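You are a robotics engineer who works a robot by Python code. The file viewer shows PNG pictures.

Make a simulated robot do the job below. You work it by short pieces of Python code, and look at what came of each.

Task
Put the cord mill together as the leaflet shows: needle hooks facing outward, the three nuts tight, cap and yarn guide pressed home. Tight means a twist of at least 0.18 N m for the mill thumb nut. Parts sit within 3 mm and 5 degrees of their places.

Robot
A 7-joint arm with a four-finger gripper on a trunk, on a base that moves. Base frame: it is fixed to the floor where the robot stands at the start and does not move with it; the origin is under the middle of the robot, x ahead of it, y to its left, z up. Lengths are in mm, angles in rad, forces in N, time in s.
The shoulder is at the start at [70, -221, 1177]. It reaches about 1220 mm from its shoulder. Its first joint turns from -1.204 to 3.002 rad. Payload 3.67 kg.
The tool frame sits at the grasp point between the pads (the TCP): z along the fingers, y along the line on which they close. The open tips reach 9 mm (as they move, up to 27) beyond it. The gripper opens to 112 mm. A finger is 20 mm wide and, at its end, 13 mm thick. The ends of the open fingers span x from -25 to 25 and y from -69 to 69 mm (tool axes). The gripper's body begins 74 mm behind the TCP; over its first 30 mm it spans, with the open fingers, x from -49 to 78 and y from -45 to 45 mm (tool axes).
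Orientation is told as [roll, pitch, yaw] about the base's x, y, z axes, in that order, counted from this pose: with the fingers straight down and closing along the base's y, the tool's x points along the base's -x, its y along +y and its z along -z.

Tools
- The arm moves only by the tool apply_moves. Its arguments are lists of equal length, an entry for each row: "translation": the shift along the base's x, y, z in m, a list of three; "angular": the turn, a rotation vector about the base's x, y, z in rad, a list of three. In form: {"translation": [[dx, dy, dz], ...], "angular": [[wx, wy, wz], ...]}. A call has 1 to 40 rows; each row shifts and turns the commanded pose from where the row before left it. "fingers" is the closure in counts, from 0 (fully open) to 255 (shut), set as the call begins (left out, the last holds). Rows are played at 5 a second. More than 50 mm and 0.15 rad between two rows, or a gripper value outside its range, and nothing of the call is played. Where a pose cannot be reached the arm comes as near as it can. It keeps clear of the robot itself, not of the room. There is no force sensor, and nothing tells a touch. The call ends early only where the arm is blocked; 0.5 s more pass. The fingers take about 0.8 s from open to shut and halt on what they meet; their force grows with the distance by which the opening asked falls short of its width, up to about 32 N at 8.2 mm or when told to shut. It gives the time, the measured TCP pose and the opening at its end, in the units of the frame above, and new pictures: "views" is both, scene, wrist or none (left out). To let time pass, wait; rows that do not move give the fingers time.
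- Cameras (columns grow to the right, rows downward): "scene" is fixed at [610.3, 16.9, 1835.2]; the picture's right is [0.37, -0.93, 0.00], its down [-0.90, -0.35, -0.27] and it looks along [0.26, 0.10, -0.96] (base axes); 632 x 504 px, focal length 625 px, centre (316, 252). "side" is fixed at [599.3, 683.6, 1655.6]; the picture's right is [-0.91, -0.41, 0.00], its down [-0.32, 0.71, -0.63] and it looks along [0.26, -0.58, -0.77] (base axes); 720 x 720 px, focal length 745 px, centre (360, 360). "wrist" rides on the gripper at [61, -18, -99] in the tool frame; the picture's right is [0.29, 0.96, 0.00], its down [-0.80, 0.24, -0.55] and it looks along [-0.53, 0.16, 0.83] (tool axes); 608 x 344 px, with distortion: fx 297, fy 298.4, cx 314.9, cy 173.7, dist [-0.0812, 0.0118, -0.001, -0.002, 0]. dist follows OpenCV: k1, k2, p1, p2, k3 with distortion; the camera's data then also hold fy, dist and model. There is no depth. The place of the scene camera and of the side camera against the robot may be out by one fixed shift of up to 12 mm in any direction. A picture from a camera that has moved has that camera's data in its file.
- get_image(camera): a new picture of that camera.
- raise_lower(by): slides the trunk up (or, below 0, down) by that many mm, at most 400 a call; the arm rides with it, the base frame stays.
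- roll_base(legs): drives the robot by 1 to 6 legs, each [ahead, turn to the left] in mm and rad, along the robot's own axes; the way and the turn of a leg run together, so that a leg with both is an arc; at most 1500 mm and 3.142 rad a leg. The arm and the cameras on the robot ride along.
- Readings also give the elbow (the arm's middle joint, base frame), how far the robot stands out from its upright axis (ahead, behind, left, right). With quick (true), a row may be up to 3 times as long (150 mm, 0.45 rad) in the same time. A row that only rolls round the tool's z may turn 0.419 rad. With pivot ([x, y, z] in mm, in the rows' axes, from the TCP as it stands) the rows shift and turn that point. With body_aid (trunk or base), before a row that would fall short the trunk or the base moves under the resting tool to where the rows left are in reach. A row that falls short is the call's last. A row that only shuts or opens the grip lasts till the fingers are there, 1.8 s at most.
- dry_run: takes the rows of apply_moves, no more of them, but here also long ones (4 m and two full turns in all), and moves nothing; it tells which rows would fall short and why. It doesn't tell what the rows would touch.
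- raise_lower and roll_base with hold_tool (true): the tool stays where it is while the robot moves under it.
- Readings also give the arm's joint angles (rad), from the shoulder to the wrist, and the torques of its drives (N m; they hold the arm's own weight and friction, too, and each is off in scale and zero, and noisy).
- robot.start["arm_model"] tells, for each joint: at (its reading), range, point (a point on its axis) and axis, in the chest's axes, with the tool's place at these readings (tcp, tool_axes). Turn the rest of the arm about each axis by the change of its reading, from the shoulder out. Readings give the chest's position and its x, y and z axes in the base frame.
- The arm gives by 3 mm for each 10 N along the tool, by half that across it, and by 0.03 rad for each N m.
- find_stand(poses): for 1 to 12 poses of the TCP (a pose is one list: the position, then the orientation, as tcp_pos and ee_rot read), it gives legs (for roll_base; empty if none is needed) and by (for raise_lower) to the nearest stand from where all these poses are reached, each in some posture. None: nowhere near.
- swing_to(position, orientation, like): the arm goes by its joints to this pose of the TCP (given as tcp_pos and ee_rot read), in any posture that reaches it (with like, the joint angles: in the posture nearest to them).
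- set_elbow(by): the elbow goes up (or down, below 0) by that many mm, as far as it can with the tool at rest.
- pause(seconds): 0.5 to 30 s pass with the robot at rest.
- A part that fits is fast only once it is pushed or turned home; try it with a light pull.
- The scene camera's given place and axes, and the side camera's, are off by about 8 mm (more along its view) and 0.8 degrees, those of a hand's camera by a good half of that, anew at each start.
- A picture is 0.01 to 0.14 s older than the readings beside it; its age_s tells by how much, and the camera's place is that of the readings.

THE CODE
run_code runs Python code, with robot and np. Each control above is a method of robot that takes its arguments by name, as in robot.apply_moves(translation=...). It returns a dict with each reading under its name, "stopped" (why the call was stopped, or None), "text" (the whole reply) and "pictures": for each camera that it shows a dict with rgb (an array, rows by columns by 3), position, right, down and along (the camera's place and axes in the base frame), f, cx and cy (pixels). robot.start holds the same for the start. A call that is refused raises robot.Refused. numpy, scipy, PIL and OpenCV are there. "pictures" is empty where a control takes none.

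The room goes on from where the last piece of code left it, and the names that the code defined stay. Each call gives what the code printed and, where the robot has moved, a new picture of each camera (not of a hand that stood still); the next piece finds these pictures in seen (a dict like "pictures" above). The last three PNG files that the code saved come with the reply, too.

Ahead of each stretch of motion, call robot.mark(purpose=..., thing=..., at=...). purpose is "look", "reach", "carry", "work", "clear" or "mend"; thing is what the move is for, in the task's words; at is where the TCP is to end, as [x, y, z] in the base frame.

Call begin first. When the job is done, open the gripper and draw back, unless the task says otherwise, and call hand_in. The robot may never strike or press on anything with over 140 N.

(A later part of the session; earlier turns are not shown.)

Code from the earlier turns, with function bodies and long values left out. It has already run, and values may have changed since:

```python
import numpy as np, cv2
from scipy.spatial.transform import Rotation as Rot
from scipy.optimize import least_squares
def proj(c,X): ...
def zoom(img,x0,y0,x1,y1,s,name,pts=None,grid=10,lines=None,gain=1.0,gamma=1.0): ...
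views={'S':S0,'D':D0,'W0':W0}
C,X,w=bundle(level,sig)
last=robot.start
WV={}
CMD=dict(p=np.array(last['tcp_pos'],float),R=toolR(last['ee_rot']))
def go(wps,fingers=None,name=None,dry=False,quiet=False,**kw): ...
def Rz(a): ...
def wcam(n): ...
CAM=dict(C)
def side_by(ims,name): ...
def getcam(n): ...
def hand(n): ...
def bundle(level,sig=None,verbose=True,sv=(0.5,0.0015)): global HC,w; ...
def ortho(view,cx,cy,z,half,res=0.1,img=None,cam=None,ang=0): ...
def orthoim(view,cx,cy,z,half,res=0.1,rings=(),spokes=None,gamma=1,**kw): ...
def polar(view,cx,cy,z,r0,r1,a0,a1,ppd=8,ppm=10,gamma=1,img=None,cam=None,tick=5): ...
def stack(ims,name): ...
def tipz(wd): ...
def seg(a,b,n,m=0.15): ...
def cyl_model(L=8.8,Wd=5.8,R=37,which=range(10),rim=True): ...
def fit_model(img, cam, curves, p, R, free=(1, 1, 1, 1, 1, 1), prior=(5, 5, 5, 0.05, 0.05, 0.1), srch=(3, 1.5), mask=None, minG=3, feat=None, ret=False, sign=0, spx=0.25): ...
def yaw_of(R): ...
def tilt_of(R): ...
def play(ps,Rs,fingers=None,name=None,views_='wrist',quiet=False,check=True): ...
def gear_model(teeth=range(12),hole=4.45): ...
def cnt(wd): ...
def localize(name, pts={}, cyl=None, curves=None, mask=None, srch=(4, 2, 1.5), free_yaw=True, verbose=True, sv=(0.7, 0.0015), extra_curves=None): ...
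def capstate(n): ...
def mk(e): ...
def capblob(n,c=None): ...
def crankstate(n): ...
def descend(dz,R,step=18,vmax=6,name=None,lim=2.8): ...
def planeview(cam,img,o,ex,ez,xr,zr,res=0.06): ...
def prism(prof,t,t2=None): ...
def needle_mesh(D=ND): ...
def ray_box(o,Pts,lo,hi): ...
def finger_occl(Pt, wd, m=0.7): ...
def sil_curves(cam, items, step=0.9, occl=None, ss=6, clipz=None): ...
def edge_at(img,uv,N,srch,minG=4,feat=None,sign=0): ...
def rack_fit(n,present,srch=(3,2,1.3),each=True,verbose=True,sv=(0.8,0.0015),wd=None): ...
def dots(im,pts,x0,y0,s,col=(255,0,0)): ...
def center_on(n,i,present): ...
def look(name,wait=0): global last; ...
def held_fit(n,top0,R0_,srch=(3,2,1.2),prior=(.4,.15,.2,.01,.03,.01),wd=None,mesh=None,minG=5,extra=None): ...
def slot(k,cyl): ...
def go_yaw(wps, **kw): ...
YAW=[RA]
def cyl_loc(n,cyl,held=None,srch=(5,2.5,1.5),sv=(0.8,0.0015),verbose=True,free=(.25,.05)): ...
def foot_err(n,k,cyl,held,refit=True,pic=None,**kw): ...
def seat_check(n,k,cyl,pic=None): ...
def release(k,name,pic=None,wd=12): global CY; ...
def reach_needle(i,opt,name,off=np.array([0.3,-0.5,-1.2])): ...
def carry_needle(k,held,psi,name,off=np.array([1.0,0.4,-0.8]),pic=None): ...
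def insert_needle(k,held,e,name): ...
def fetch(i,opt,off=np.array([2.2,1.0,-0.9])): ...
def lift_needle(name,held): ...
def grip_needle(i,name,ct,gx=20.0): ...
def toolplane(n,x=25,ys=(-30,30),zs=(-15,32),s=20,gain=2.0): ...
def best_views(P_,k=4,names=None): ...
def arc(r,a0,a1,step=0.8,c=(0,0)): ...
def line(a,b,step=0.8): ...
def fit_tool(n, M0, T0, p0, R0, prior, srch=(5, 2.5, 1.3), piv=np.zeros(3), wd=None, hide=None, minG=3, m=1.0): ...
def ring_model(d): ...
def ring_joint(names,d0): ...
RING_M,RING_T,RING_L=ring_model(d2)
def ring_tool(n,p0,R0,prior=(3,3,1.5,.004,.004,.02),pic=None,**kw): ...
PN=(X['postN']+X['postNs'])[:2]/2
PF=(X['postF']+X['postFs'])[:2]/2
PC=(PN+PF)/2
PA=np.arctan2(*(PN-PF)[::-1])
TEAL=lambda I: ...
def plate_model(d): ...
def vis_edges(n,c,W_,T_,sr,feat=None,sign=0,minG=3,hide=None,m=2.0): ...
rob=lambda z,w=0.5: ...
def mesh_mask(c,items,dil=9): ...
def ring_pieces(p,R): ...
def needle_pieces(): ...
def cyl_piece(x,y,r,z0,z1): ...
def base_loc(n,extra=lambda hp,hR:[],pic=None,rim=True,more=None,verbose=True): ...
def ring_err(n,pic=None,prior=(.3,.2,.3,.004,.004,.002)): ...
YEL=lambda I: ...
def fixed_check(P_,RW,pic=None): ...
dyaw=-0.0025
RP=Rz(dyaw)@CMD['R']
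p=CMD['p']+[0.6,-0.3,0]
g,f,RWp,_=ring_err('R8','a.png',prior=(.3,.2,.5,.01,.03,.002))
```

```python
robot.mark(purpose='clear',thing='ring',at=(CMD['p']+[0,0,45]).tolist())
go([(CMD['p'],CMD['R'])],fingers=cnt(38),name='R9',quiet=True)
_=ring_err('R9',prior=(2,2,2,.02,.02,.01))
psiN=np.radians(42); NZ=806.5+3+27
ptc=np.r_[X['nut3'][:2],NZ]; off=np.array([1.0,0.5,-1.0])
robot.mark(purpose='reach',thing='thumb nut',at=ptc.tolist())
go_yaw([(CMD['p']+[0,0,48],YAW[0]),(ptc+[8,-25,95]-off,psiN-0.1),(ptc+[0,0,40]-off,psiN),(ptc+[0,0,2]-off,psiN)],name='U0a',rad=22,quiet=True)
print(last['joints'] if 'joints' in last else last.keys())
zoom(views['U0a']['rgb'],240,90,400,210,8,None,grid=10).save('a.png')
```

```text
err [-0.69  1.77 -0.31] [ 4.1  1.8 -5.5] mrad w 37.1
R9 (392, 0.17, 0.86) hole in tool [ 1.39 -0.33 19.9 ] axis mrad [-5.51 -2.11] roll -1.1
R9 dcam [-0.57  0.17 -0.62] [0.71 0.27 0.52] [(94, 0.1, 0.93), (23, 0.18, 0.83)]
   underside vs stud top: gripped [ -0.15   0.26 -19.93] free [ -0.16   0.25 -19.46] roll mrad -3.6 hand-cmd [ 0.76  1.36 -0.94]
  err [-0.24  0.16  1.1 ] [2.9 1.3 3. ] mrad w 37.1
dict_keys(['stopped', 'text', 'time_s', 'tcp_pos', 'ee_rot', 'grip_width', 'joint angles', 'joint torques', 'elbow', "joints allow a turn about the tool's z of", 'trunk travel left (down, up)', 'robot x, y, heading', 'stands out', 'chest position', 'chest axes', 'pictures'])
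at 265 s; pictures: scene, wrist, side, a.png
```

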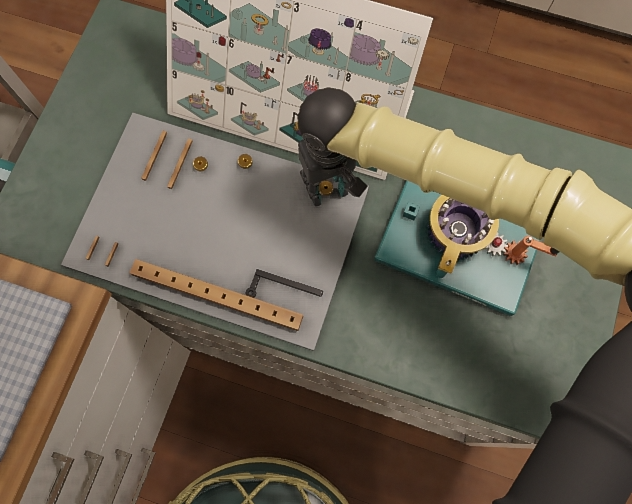

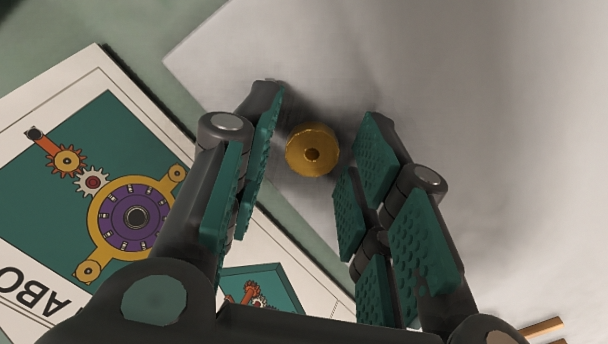

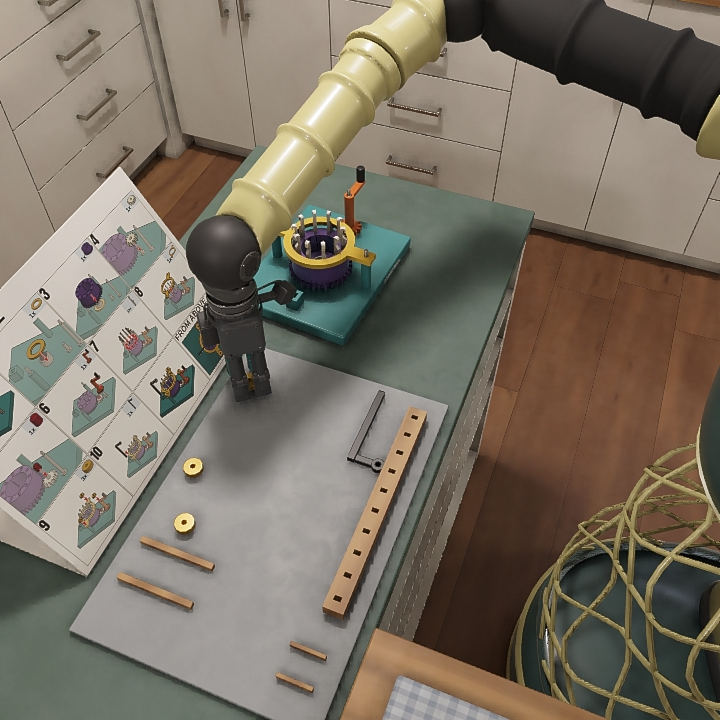

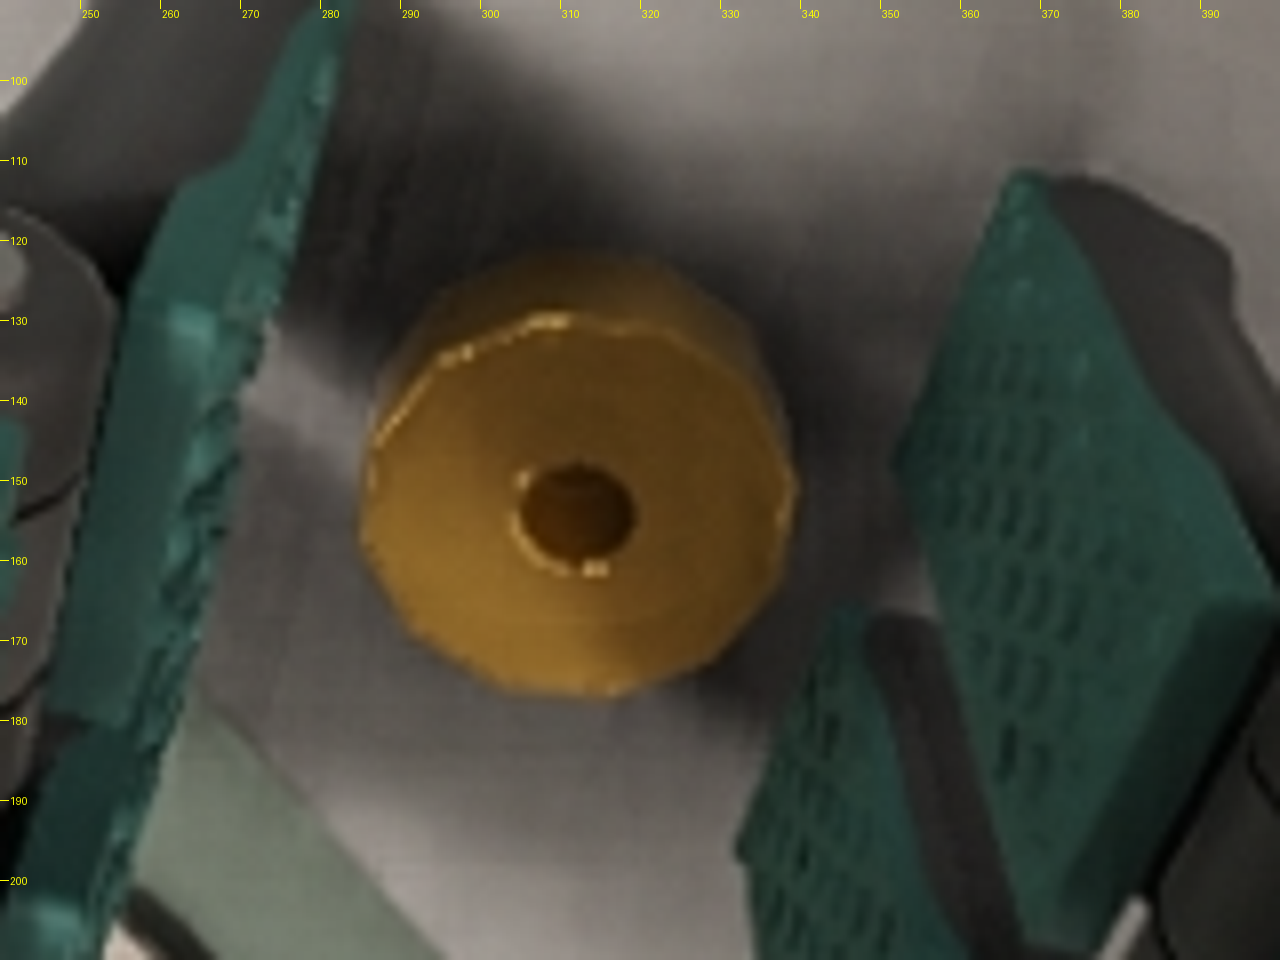

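```python
def nut_mesh(R=13.4,H=12.0,ch=0.6):
    a=np.arange(12)*np.pi/6; rings=[(R-ch,0),(R,-ch),(R,-H+ch),(R-ch,-H)]
    P_=np.array([(r*np.cos(t),r*np.sin(t),z) for r,z in rings for t in a]); E_=[(j*12+i,j*12+(i+1)%12) for j in range(4) for i in range(12)]+[(12+i,24+i) for i in range(12)]
    return [(P_,E_)]
YN=lambda I:150*(I[...,0]-I[...,2])/(I[...,0]+I[...,2]+25)
FL=np.diag([1.,-1,-1]); NUT=[13.4,12.0,3.55]
def nut_fit(n,p0,ph0=None,prior=(3,3,1.2,.004,.004,.3),freeR=False,pic=None,feat=None,hole=True,srch=(4,2,1.2),verbose=True,sil=True,hide=None):
    img=views[n]['rgb']; wd=WV[n]['w']; best=None
    for ph in ([ph0] if ph0 is not None else np.radians([0,10,20])):
        x=np.zeros(9)
        def pose(x): return p0+x[:3],Rot.from_rotvec([x[3],x[4],0]).as_matrix()@FL@Rz(ph+x[5])
        sc=lambda M,x: M*[1+x[6]/13.4,1+x[6]/13.4,1+x[7]/12]
        for sr in srch:
            p,R=pose(x); msh=nut_mesh(NUT[0],NUT[1]); 
            (M,N),=sil_curves(HC,[([(sc(msh[0][0],x),msh[0][1])],p,R)],step=0.7,occl=lambda W_:finger_occl(W_,wd,0.7)); M=M/[1+x[6]/13.4,1+x[6]/13.4,1+x[7]/12]
            if hide is not None: k=~hide(p+M@R.T); M,N=M[k],N[k]
            e,ok=edge_at(img,proj(HC,p+sc(M,x)@R.T),N,sr,minG=3,feat=feat); M,N,e=M[ok],N[ok],e[ok]
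            Hm=arc(1,0,2*np.pi,0.15); uv=proj(HC,p+(NUT[2]+x[8])*Hm@R.T); Nh=uv-uv.mean(0); Nh/=np.linalg.norm(Nh,axis=1)[:,None]
            eh,okh=edge_at(img,uv,Nh,min(sr,3),minG=3); okh&=hole
            def res(y):
                p,R=pose(y); z=((proj(HC,p+sc(M,y)@R.T)-e)*N).sum(1); zh=((proj(HC,p+(NUT[2]+y[8])*Hm@R.T)-eh)*Nh).sum(1)[okh]
                return np.r_[rob(z/0.25),rob(zh/0.3),y[:6]/np.array(prior),y[6:]/([.5,1,.3] if freeR else [.01,.01,.15])]
            s=least_squares(res,x,x_scale=[1,1,1,.02,.02,.05,1,1,1]); x=s.x
        p,R=pose(x); z=((proj(HC,p+sc(M,x)@R.T)-e)*N).sum(1); sco=(np.abs(z)<.4).sum()
        if best is None or sco>best[0]: best=(sco,p,R,ph+x[5],x,z,np.r_[proj(HC,p+sc(M,x)@R.T),proj(HC,p+(NUT[2]+x[8])*Hm@R.T)])
    sco,p,R,ph,x,z,uvs=best
    if verbose: print(n,'nut top in tool',p,'tilt',x[3:5]*1000,'phase',round(np.degrees(ph)%30,1),'dims',x[6:],(len(z),round(float(np.median(np.abs(z))),2),round(float((np.abs(z)<.5).mean()),2)))
    if pic: dots(zoom(img,250,100,380,200,7,None,grid=10),uvs,250,100,7).save(pic)
    return p,R,ph
CAM['U0a']=wcam('U0a'); hp,hR=hand('U0a'); p0=hR.T@(X['nut3']-hp); print(p0,X['nut3'][2]-last['tcp_pos'][2],last["joints allow a turn about the tool's z of"],last['joint angles'],last['joint torques'])
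np_,nR,nph=nut_fit('U0a',p0,freeR=True,prior=(3,3,.7,.004,.004,.3),pic='a.png')
```

```text
[-0.1   1.7  20.95] -21.86458566481474 [5.411, -0.524] [1.642, 0.709, 1.253, 1.749, 1.578, 1.293, -2.485] [45.72, -2.87, 20.34, -1.93, 0.13, -0.23, 0.63]
U0a nut top in tool [-0.97  1.03 21.11] tilt [-1.04 -1.82] phase 26.0 dims [-0.33 -1.93 -0.18] (261, 0.14, 0.91)
at 265 s; pictures: a.png
```

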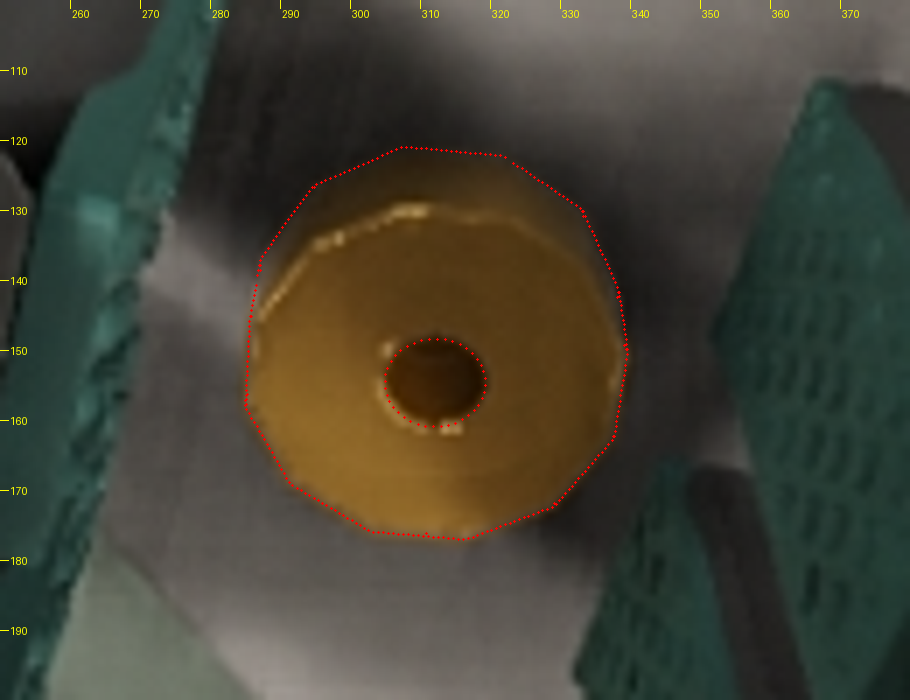

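```python
ims=[]
for n,k in(('W5','nut1'),('W3','nut1'),('N1j','nut3'),('R3','nut3'),('W39','nut1')):
    c=getcam(n); u,v=proj(c,X[k]-[0,0,6])[0].astype(int); im=zoom(views[n]['rgb'],max(u-30,0),max(v-30,0),max(u-30,0)+60,max(v-30,0)+60,6,None,grid=1000)
    for z,col in((818.7,(255,0,0)),(806.5,(0,255,0))): dots(im,proj(c,np.r_[X[k][:2],z]+arc(13,0,6.28,3)),max(u-30,0),max(v-30,0),6,col)
    ims.append(im)
side_by(ims,'a.png')
```

```text
at 265 s; pictures: a.png
```

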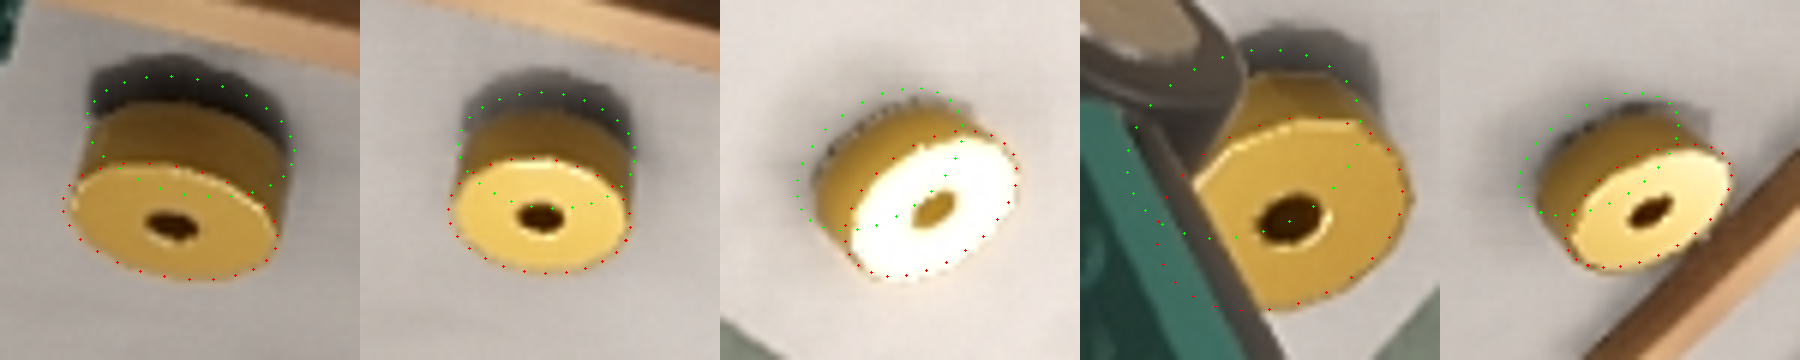

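```python
NUT=[13.05,9.6,3.4]; R=CMD['R']
d=R@np.array([np_[0]*0.8,(np_[1]-0.1)*0.8,np_[2]-18.0])
play([CMD['p']+d],[R],quiet=True)
play([CMD['p']],[R],fingers=255,name='U0g',quiet=True)
np_,nR,nph=nut_fit('U0g',np.array([0,0.1,18.]),prior=(1,.3,1.5,.004,.004,.3),pic='a.png')
print(last['joint torques'])
```

```text
err [0.18 0.89 1.21] [2.2 0.6 1. ] mrad w 37.1
  err [0.58 0.69 1.61] [2.2 0.6 1. ] mrad w 22.1
U0g nut top in tool [ 0.79 -0.23 15.8 ] tilt [-0.14 -2.74] phase 25.1 dims [ 0.    0.   -0.07] (158, 0.17, 0.92)
[45.73, -2.79, 20.24, -2.24, 0.16, -0.18, 0.58]
at 267 s; pictures: scene, wrist, side, a.png
```

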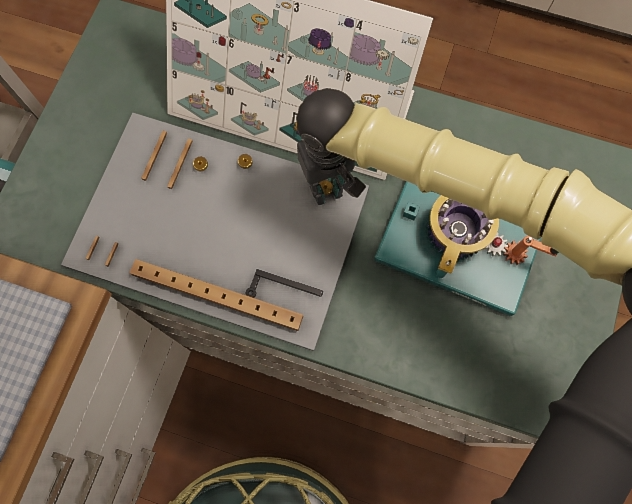

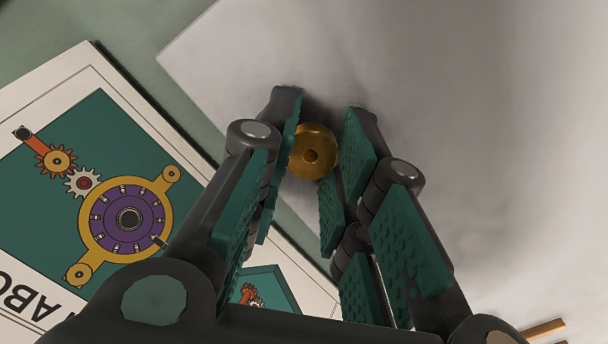

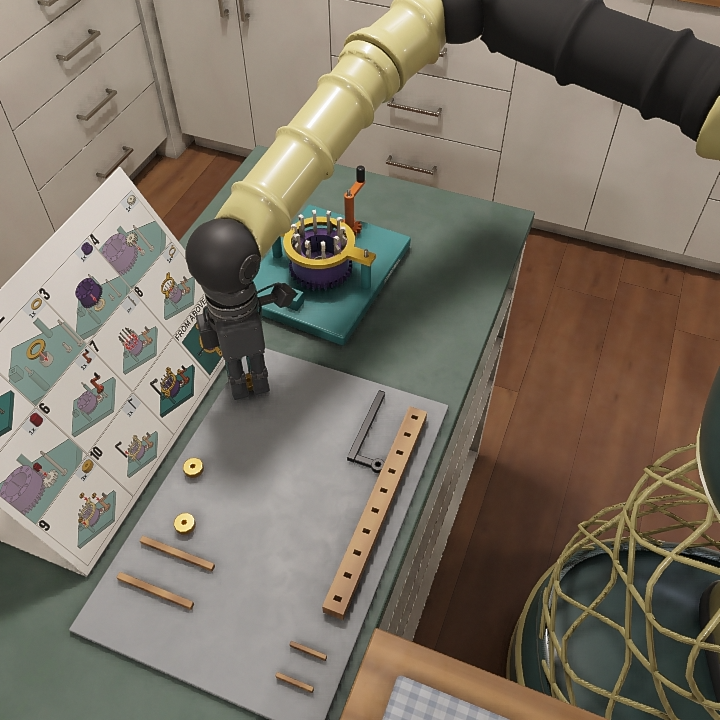

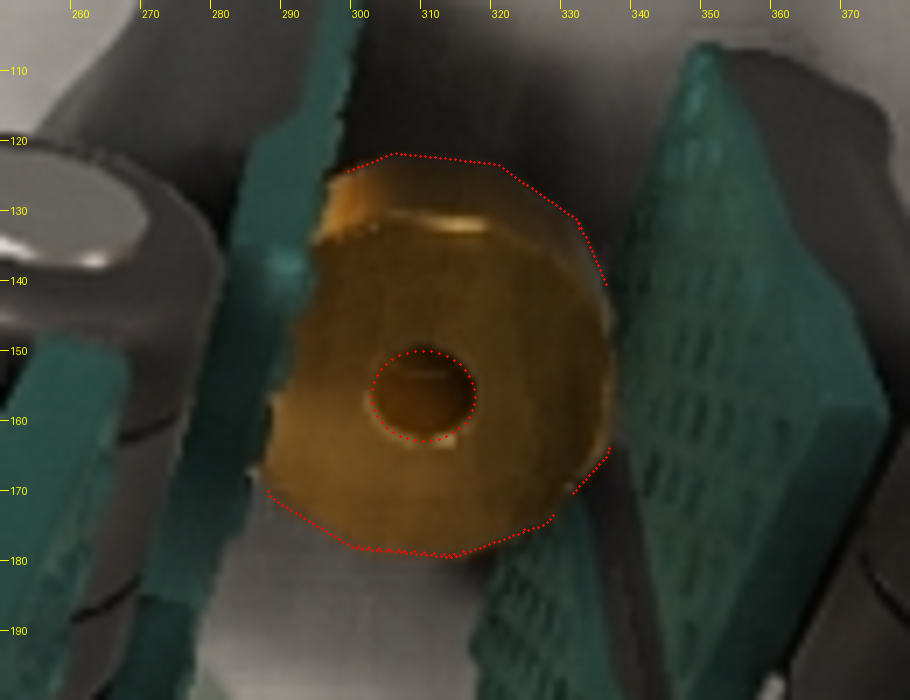

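```python
nut_top=np.array([0,0.0,17.2]); NH=12.2
STUD={'N':np.r_[PN,898.2],'F':np.r_[PF,898.2],'L':np.array([1004.3,-176.5,909.3])}
RINGW=(np.r_[PC,885.9],Rz(PA))
def nut_extra(hp,hR): return ring_pieces(*RINGW)+[cyl_piece(*hp[:2],14,hp[2]-31,hp[2]-16)]+[cyl_piece(*STUD[k][:2],14,885,899) for k in NUTS_ON if k!='L']+[cyl_piece(1002.9,-218,12,890,926),cyl_piece(1003.6,-197,14,890,900)]
NUTS_ON=[]
def ring_more(n,c,sr):
    W_=RINGW[0]+RING_M@RINGW[1].T; T_=RING_T@RINGW[1].T; hp,hR=hand(n); k=(RING_L<=3)
    hide=mesh_mask(c,needle_pieces()+[cyl_piece(*hp[:2],14,hp[2]-31,hp[2]-16)]+[cyl_piece(*STUD[j][:2],14 if j in NUTS_ON else 4,885,899) for j in 'NF']+[cyl_piece(1004.3,-176.5,14,822,913)])
    W_=W_[k][::2];T_=T_[k][::2]; return [(W_,)+vis_edges(n,c,W_,T_,sr,hide=hide)]
def nut_err(n,key,pic=None,top=None,use_ring=True):
    top=nut_top if top is None else top
    base_loc(n,nut_extra,pic,rim=False,more=ring_more if use_ring else None); hp,hR=hand(n); b=hp+hR@(top+[0,0,NH]); e=b-STUD[key]
    print('   nut bottom - stud top',e,'tilt',tilt_of(hR@FL),'hand-cmd',hp-WV[n]['cmd'][0],'tq',last['joint torques']); return e
ph=STUD['N']+[0,0,3+NH+nut_top[2]]; off=np.array([1.0,0.5,-0.3])
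robot.mark(purpose='carry',thing='thumb nut',at=(ph-[0,0,8]).tolist())
go_yaw([(np.r_[CMD['p'][:2]+[-6,-14],950],psiN),(ph+[0,0,34]-off,psiN),(ph-off,psiN)],name='U0h',rad=25,quiet=True)
e=nut_err('U0h','N','a.png'); print(last["joints allow a turn about the tool's z of"])
nut_fit('U0h',nut_top,nph,prior=(.3,.3,1,.004,.004,.3),pic='b.png');
```

```text
err [ 1.14  0.25 -2.  ] [2.2 0.6 1. ] mrad w 22.1
U0h dcam [-1.08 -1.04  1.34] [-0.5   0.53 -0.06] [(87, 0.1, 0.89), (167, 0.1, 0.99)]
   nut bottom - stud top [ 1.1  -0.36  0.4 ] tilt [ 0.08 -0.12] hand-cmd [ 2.14  0.08 -2.9 ] tq [28.54, -9.04, 19.03, -2.59, 0.03, -0.27, 0.5]
[5.585, -0.349]
U0h nut top in tool [ 0.56 -0.22 16.13] tilt [ 0.13 -2.2 ] phase 26.8 dims [ 0.    0.   -0.04] (154, 0.18, 0.88)
at 269 s; pictures: scene, wrist, side, a.png, b.png
```

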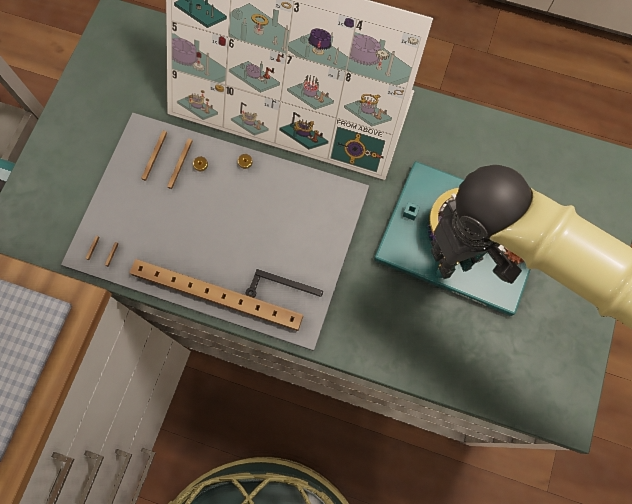

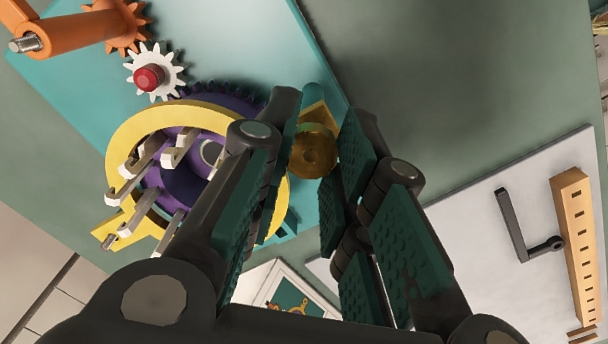

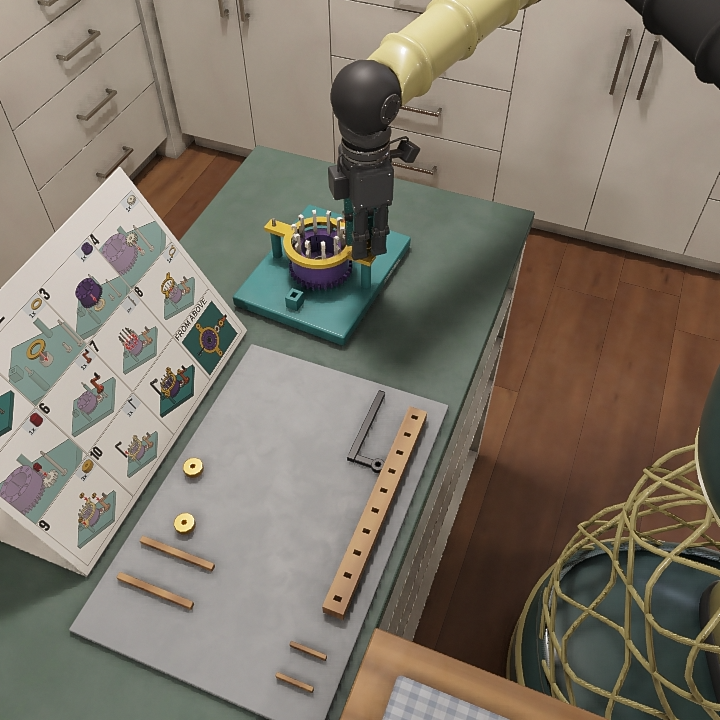

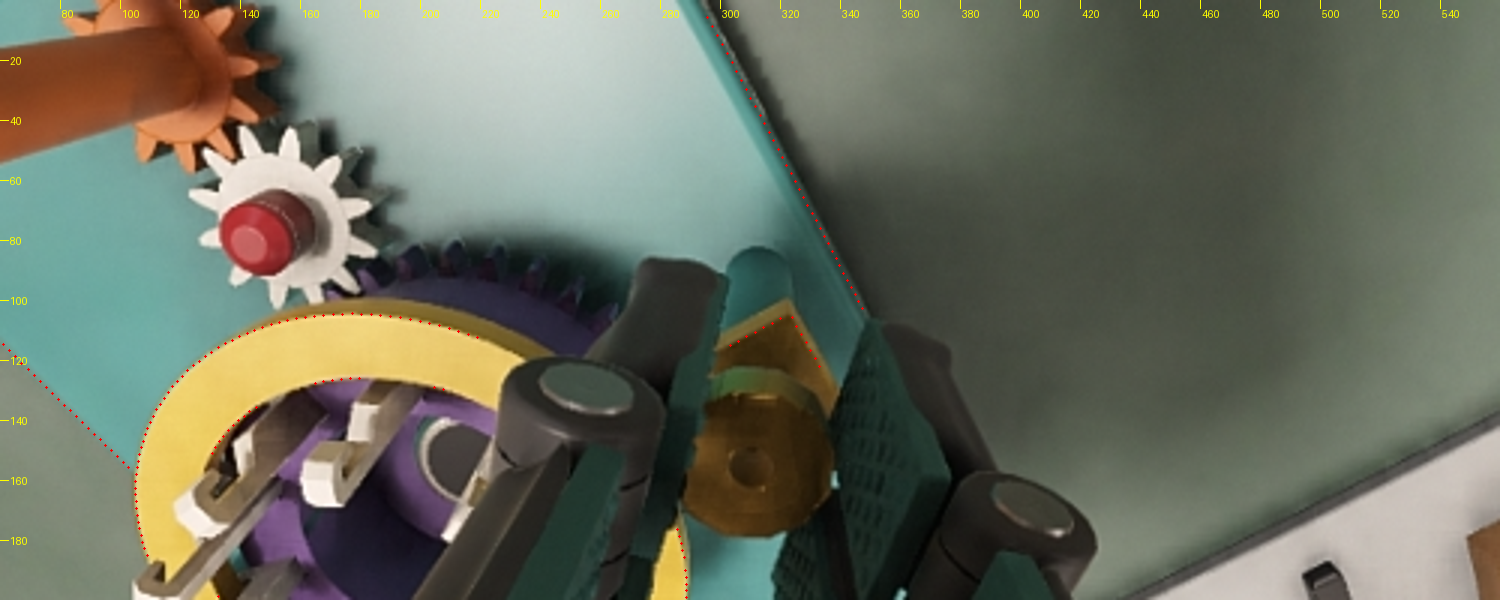

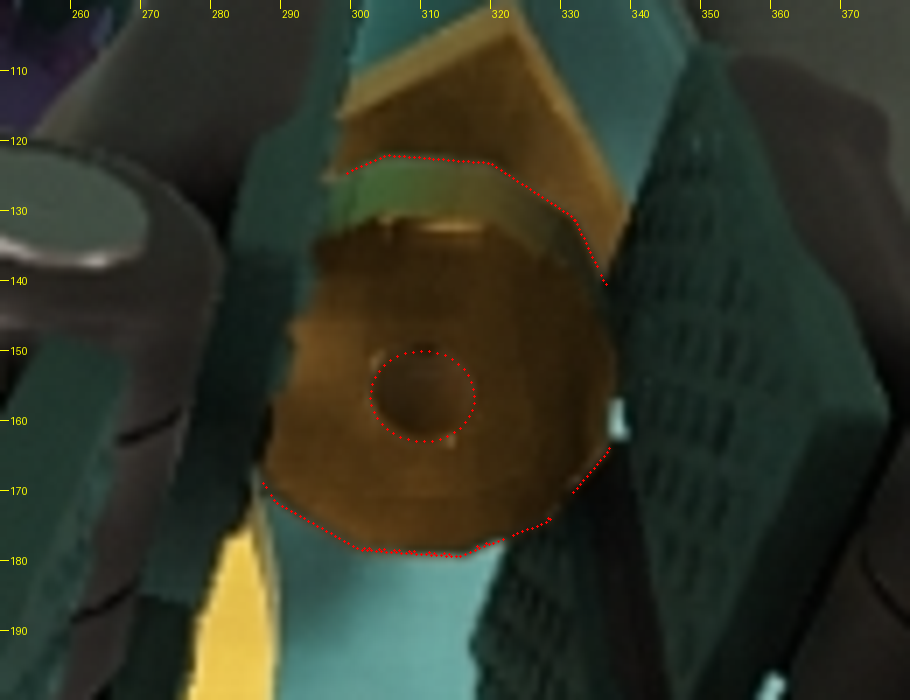

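```python
R=CMD['R']; p=CMD['p']+[-0.9,0.3,0.3]
play([p],[R],name='U0h1',quiet=True); e=nut_err('U0h1','N')
if np.linalg.norm(e[:2])<0.9:
    p=CMD['p']-np.r_[e[:2]*0.7,0]
    play([p+[0,0,-0.5],p+[0,0,-e[2]-1.5],p+[0,0,-e[2]-4]],[R]*3,name='U0i',quiet=True); e=nut_err('U0i','N','a.png')
    nut_fit('U0i',nut_top,nph,prior=(.3,.3,1,.004,.004,.3),pic='b.png');
```

```text
err [ 0.84  0.35 -1.5 ] [2.2 0.6 1. ] mrad w 22.1
U0h1 dcam [-0.68 -0.55  0.25] [0.09 0.24 0.94] [(88, 0.11, 0.91), (163, 0.11, 0.97)]
   nut bottom - stud top [-0.13 -0.53  1.08] tilt [ 0.   -0.17] hand-cmd [ 1.77 -0.42 -2.52] tq [28.75, -8.9, 19.03, -2.31, 0.26, -0.29, 0.38]
  err [ 0.45  1.48 -2.32] [ 0.7 -0.7  1. ] mrad w 22.1
U0i dcam [-0.24 -0.33  0.4 ] [0.82 0.68 1.99] [(90, 0.1, 0.86), (158, 0.11, 0.98)]
   nut bottom - stud top [-0.28 -0.3  -3.8 ] tilt [-0.04 -0.07] hand-cmd [ 1.51 -0.5  -2.32] tq [27.81, -9.56, 18.45, -1.2, 0.79, -0.38, 0.43]
U0i nut top in tool [ 0.62 -0.2  16.09] tilt [-0.2  -2.72] phase 27.0 dims [ 0.    0.   -0.02] (151, 0.17, 0.9)
at 271 s; pictures: scene, wrist, side, a.png, b.png
```

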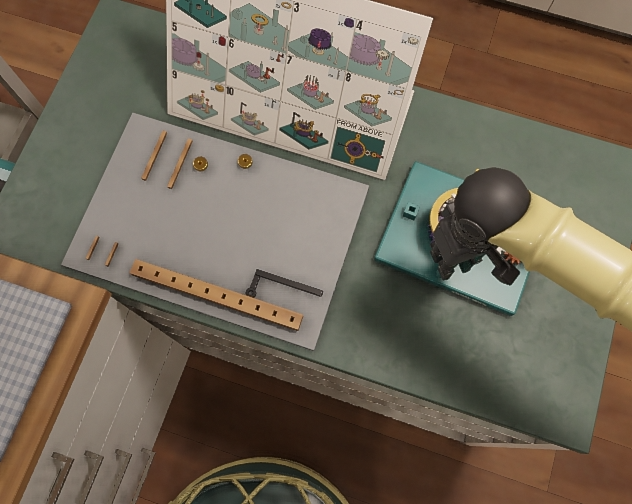

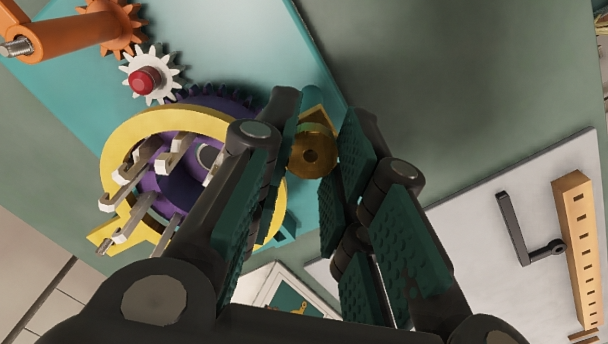

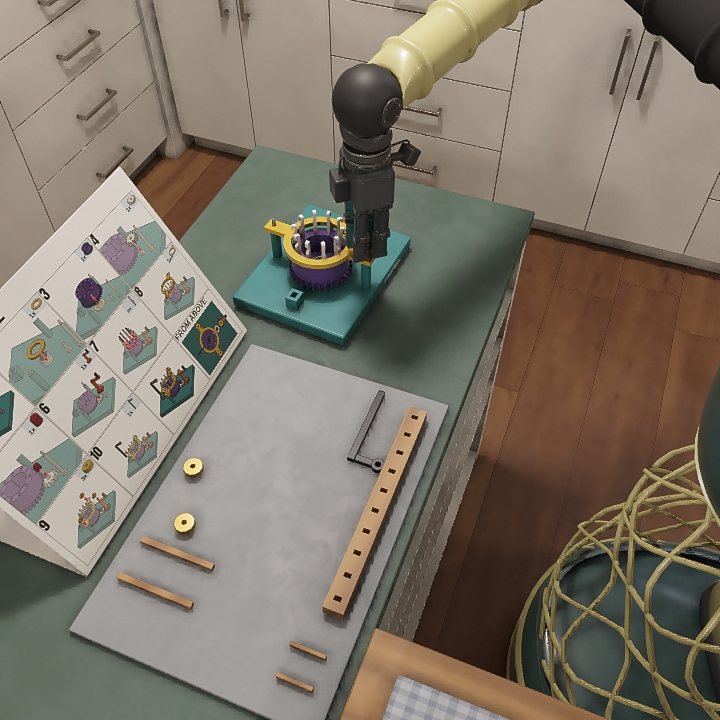

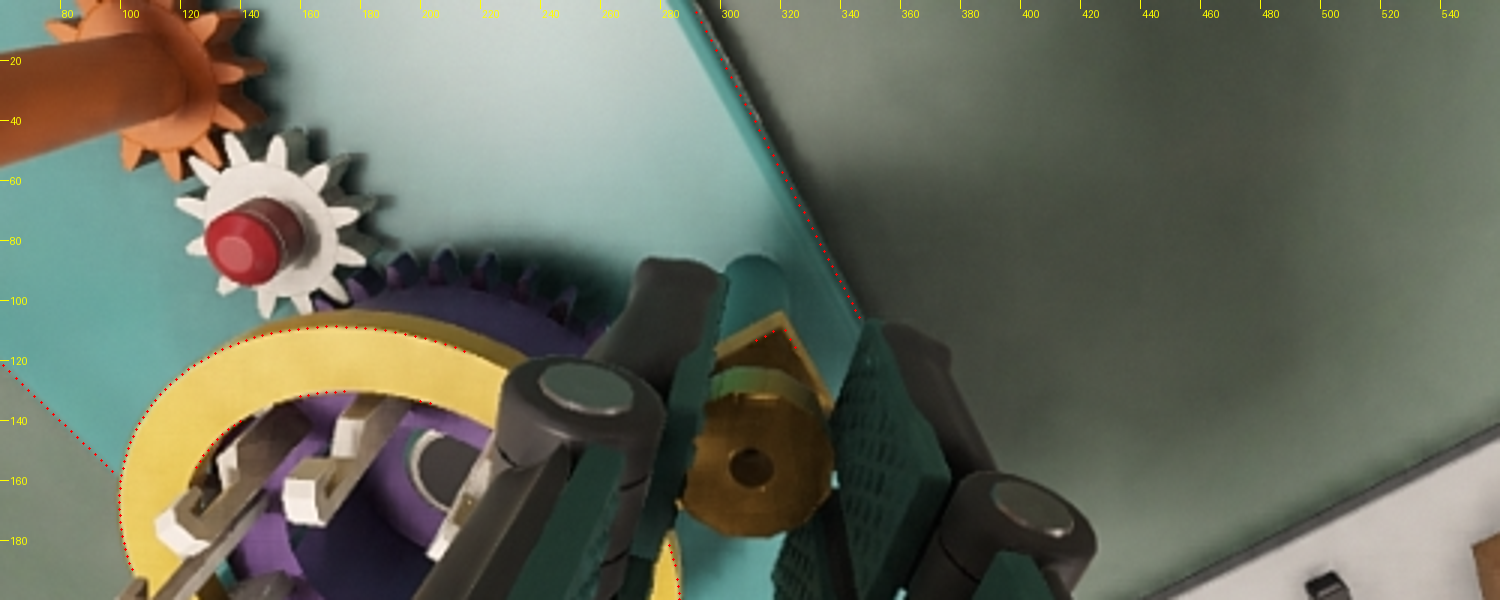

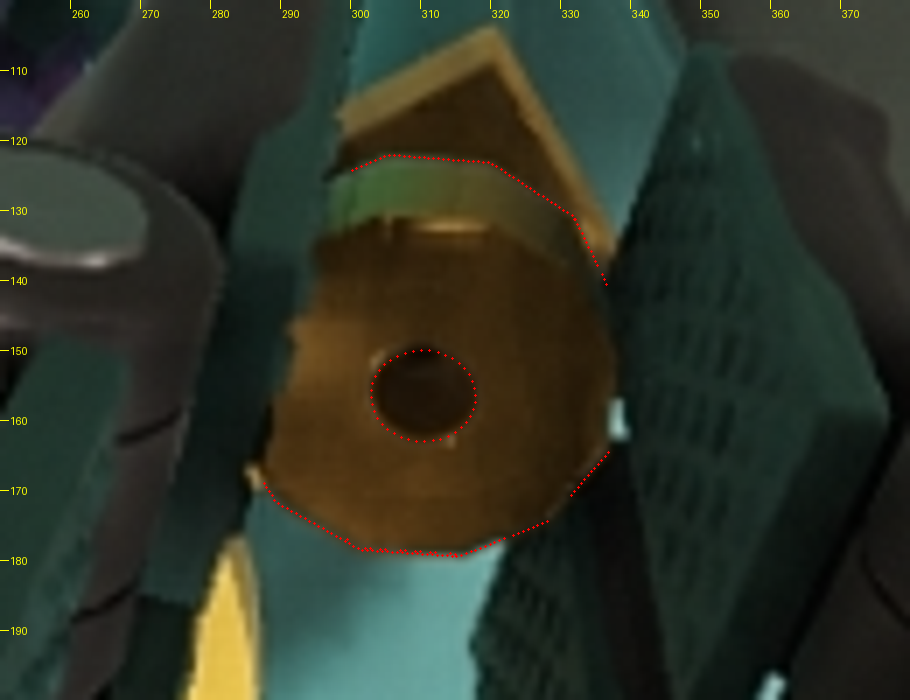

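```python
for j in range(3):
    z0=e[2]; play([CMD['p']+[0,0,-1.2],CMD['p']+[0,0,-2.5]],[R]*2,name='U0j%d'%j,quiet=True); e=nut_err('U0j%d'%j,'N')
    if e[2]>z0-1.5: break
nut_fit('U0j%d'%j,nut_top,nph,prior=(.3,.3,1,.004,.004,.3),pic='b.png');
```

```text
err [ 0.85  0.48 -0.72] [-0.1 -1.4 -0. ] mrad w 22.1
U0j0 dcam [-0.41  0.08  0.55] [0.65 0.24 1.4 ] [(89, 0.1, 0.84), (154, 0.1, 0.98)]
   nut bottom - stud top [-0.31 -0.43 -5.52] tilt [-0.08 -0.02] hand-cmd [ 1.46 -0.61 -1.54] tq [26.72, -10.32, 17.7, -0.78, 0.93, -0.39, 0.49]
  err [ 0.45  0.58 -0.52] [ 1.3 -2.9 -0. ] mrad w 22.1
U0j1 dcam [-0.75 -0.86  0.64] [-0.59 -0.52  0.17] [(88, 0.11, 0.84), (152, 0.1, 0.99)]
   nut bottom - stud top [-0.16 -0.51 -7.86] tilt [-0.14 -0.04] hand-cmd [ 1.58 -0.7  -1.39] tq [27.52, -9.8, 18.11, -0.14, 1.03, -0.25, 0.45]
  err [ 0.25 -0.32  1.08] [-3.6 -0.5 -2. ] mrad w 22.1
U0j2 dcam [ 0.2  -0.41  1.55] [ 0.18 -1.27  1.37] [(88, 0.1, 0.84), (147, 0.1, 0.99)]
   nut bottom - stud top [ 0.26 -0.58 -9.43] tilt [-0.06  0.07] hand-cmd [ 2.05 -0.72 -0.45] tq [26.02, -9.74, 16.12, -1.62, 0.42, -0.5, 0.51]
U0j2 nut top in tool [ 0.55 -0.12 16.36] tilt [-0.27 -2.1 ] phase 27.1 dims [ 0.    0.   -0.09] (135, 0.11, 0.95)
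at 273 s; pictures: scene, wrist, side, b.png
```

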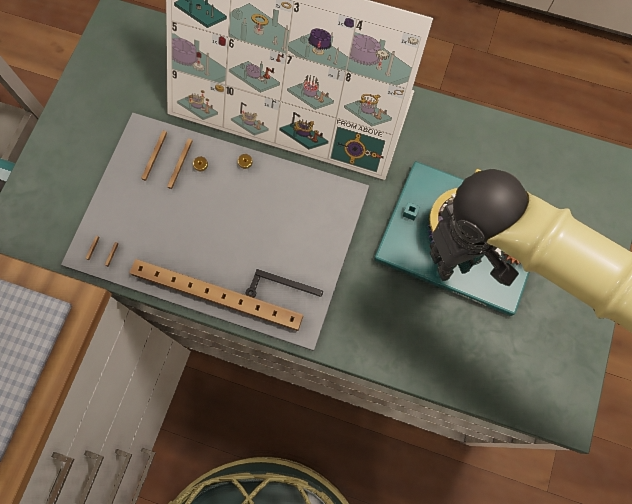

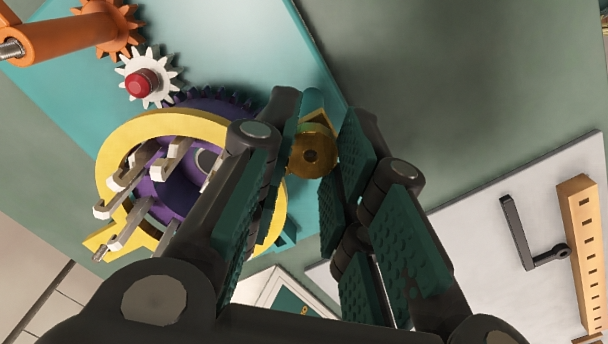

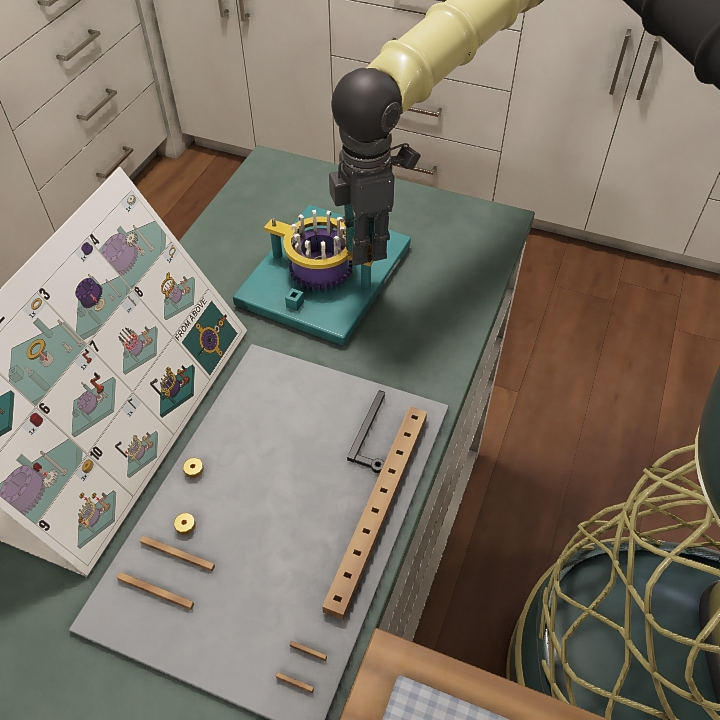

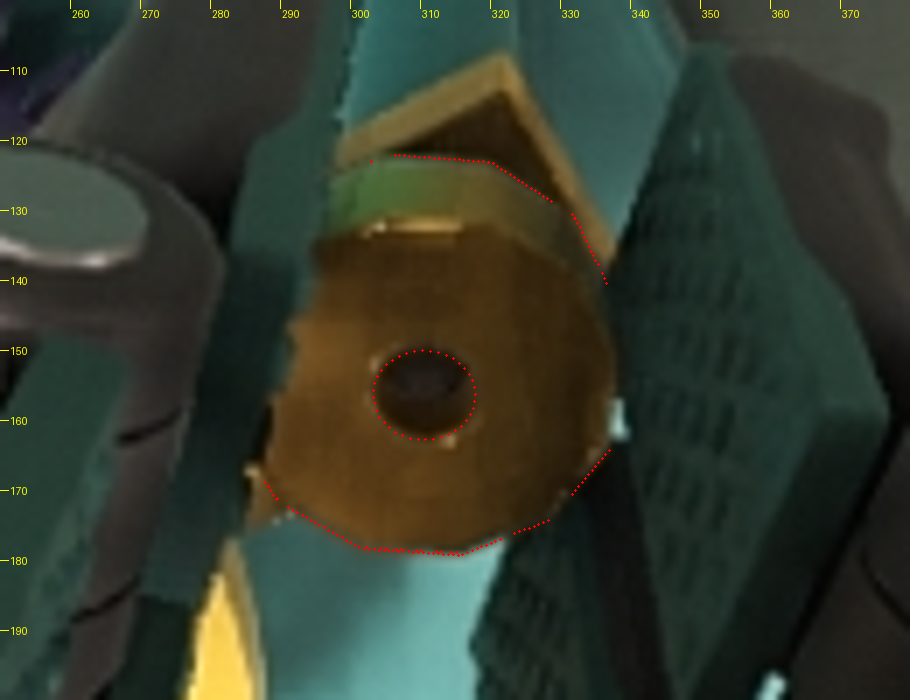

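```python
def turn(deg,dz,name,step=0.145,dxy=(0,0)):
    a=np.radians(deg); n=int(np.ceil(abs(a)/step)); p0=CMD['p'].copy(); R0=CMD['R'].copy()
    ts=(np.arange(n)+1)/n
    r=play([p0+[dxy[0]*min(1,3*t),dxy[1]*min(1,3*t),dz*t] for t in ts],[Rz(a*t)@R0 for t in ts],name=name,quiet=True); YAW[0]+=a; return r
def hand_state(n,key,pic=None):
    e=nut_err(n,key,pic); hp,hR=hand(n); dy=Rot.from_matrix(hR@CMD['R'].T).as_rotvec()[2]
    print('   yaw',round(np.degrees(YAW[0]),1),'lag mrad',round(dy*1000,1),'left',last["joints allow a turn about the tool's z of"],'w',last['grip_width']); return e
robot.mark(purpose='work',thing='thumb nut',at=(CMD['p']-[0,0,3]).tolist())
turn(-110,-1.2,'U0t0'); e=hand_state('U0t0','N','a.png')
nut_fit('U0t0',nut_top,nph,prior=(.3,.3,1,.004,.004,.3),pic='b.png');
```

```text
err [ 0.25 -0.42  1.98] [-2.6  1.1 -2.2] mrad w 22.1
U0t0 dcam [-1.48  0.44  1.27] [-5.19 -3.22 -0.25] [(124, 0.12, 0.97), (85, 0.46, 0.55)]
   nut bottom - stud top [ 0.33 -0.26 -9.73] tilt [ 0.1  -0.17] hand-cmd [ 2.19 -0.52  0.45] tq [26.31, -10.9, 16.42, -1.9, 0.46, -0.89, 0.54]
   yaw -68.0 lag mrad 0.1 left [3.665, -2.269] w 22.1
U0t0 nut top in tool [ 0.01 -0.1  17.98] tilt [0.93 1.55] phase 25.8 dims [-0.   -0.    0.14] (121, 0.3, 0.63)
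at 276 s; pictures: scene, wrist, side, a.png, b.png
```

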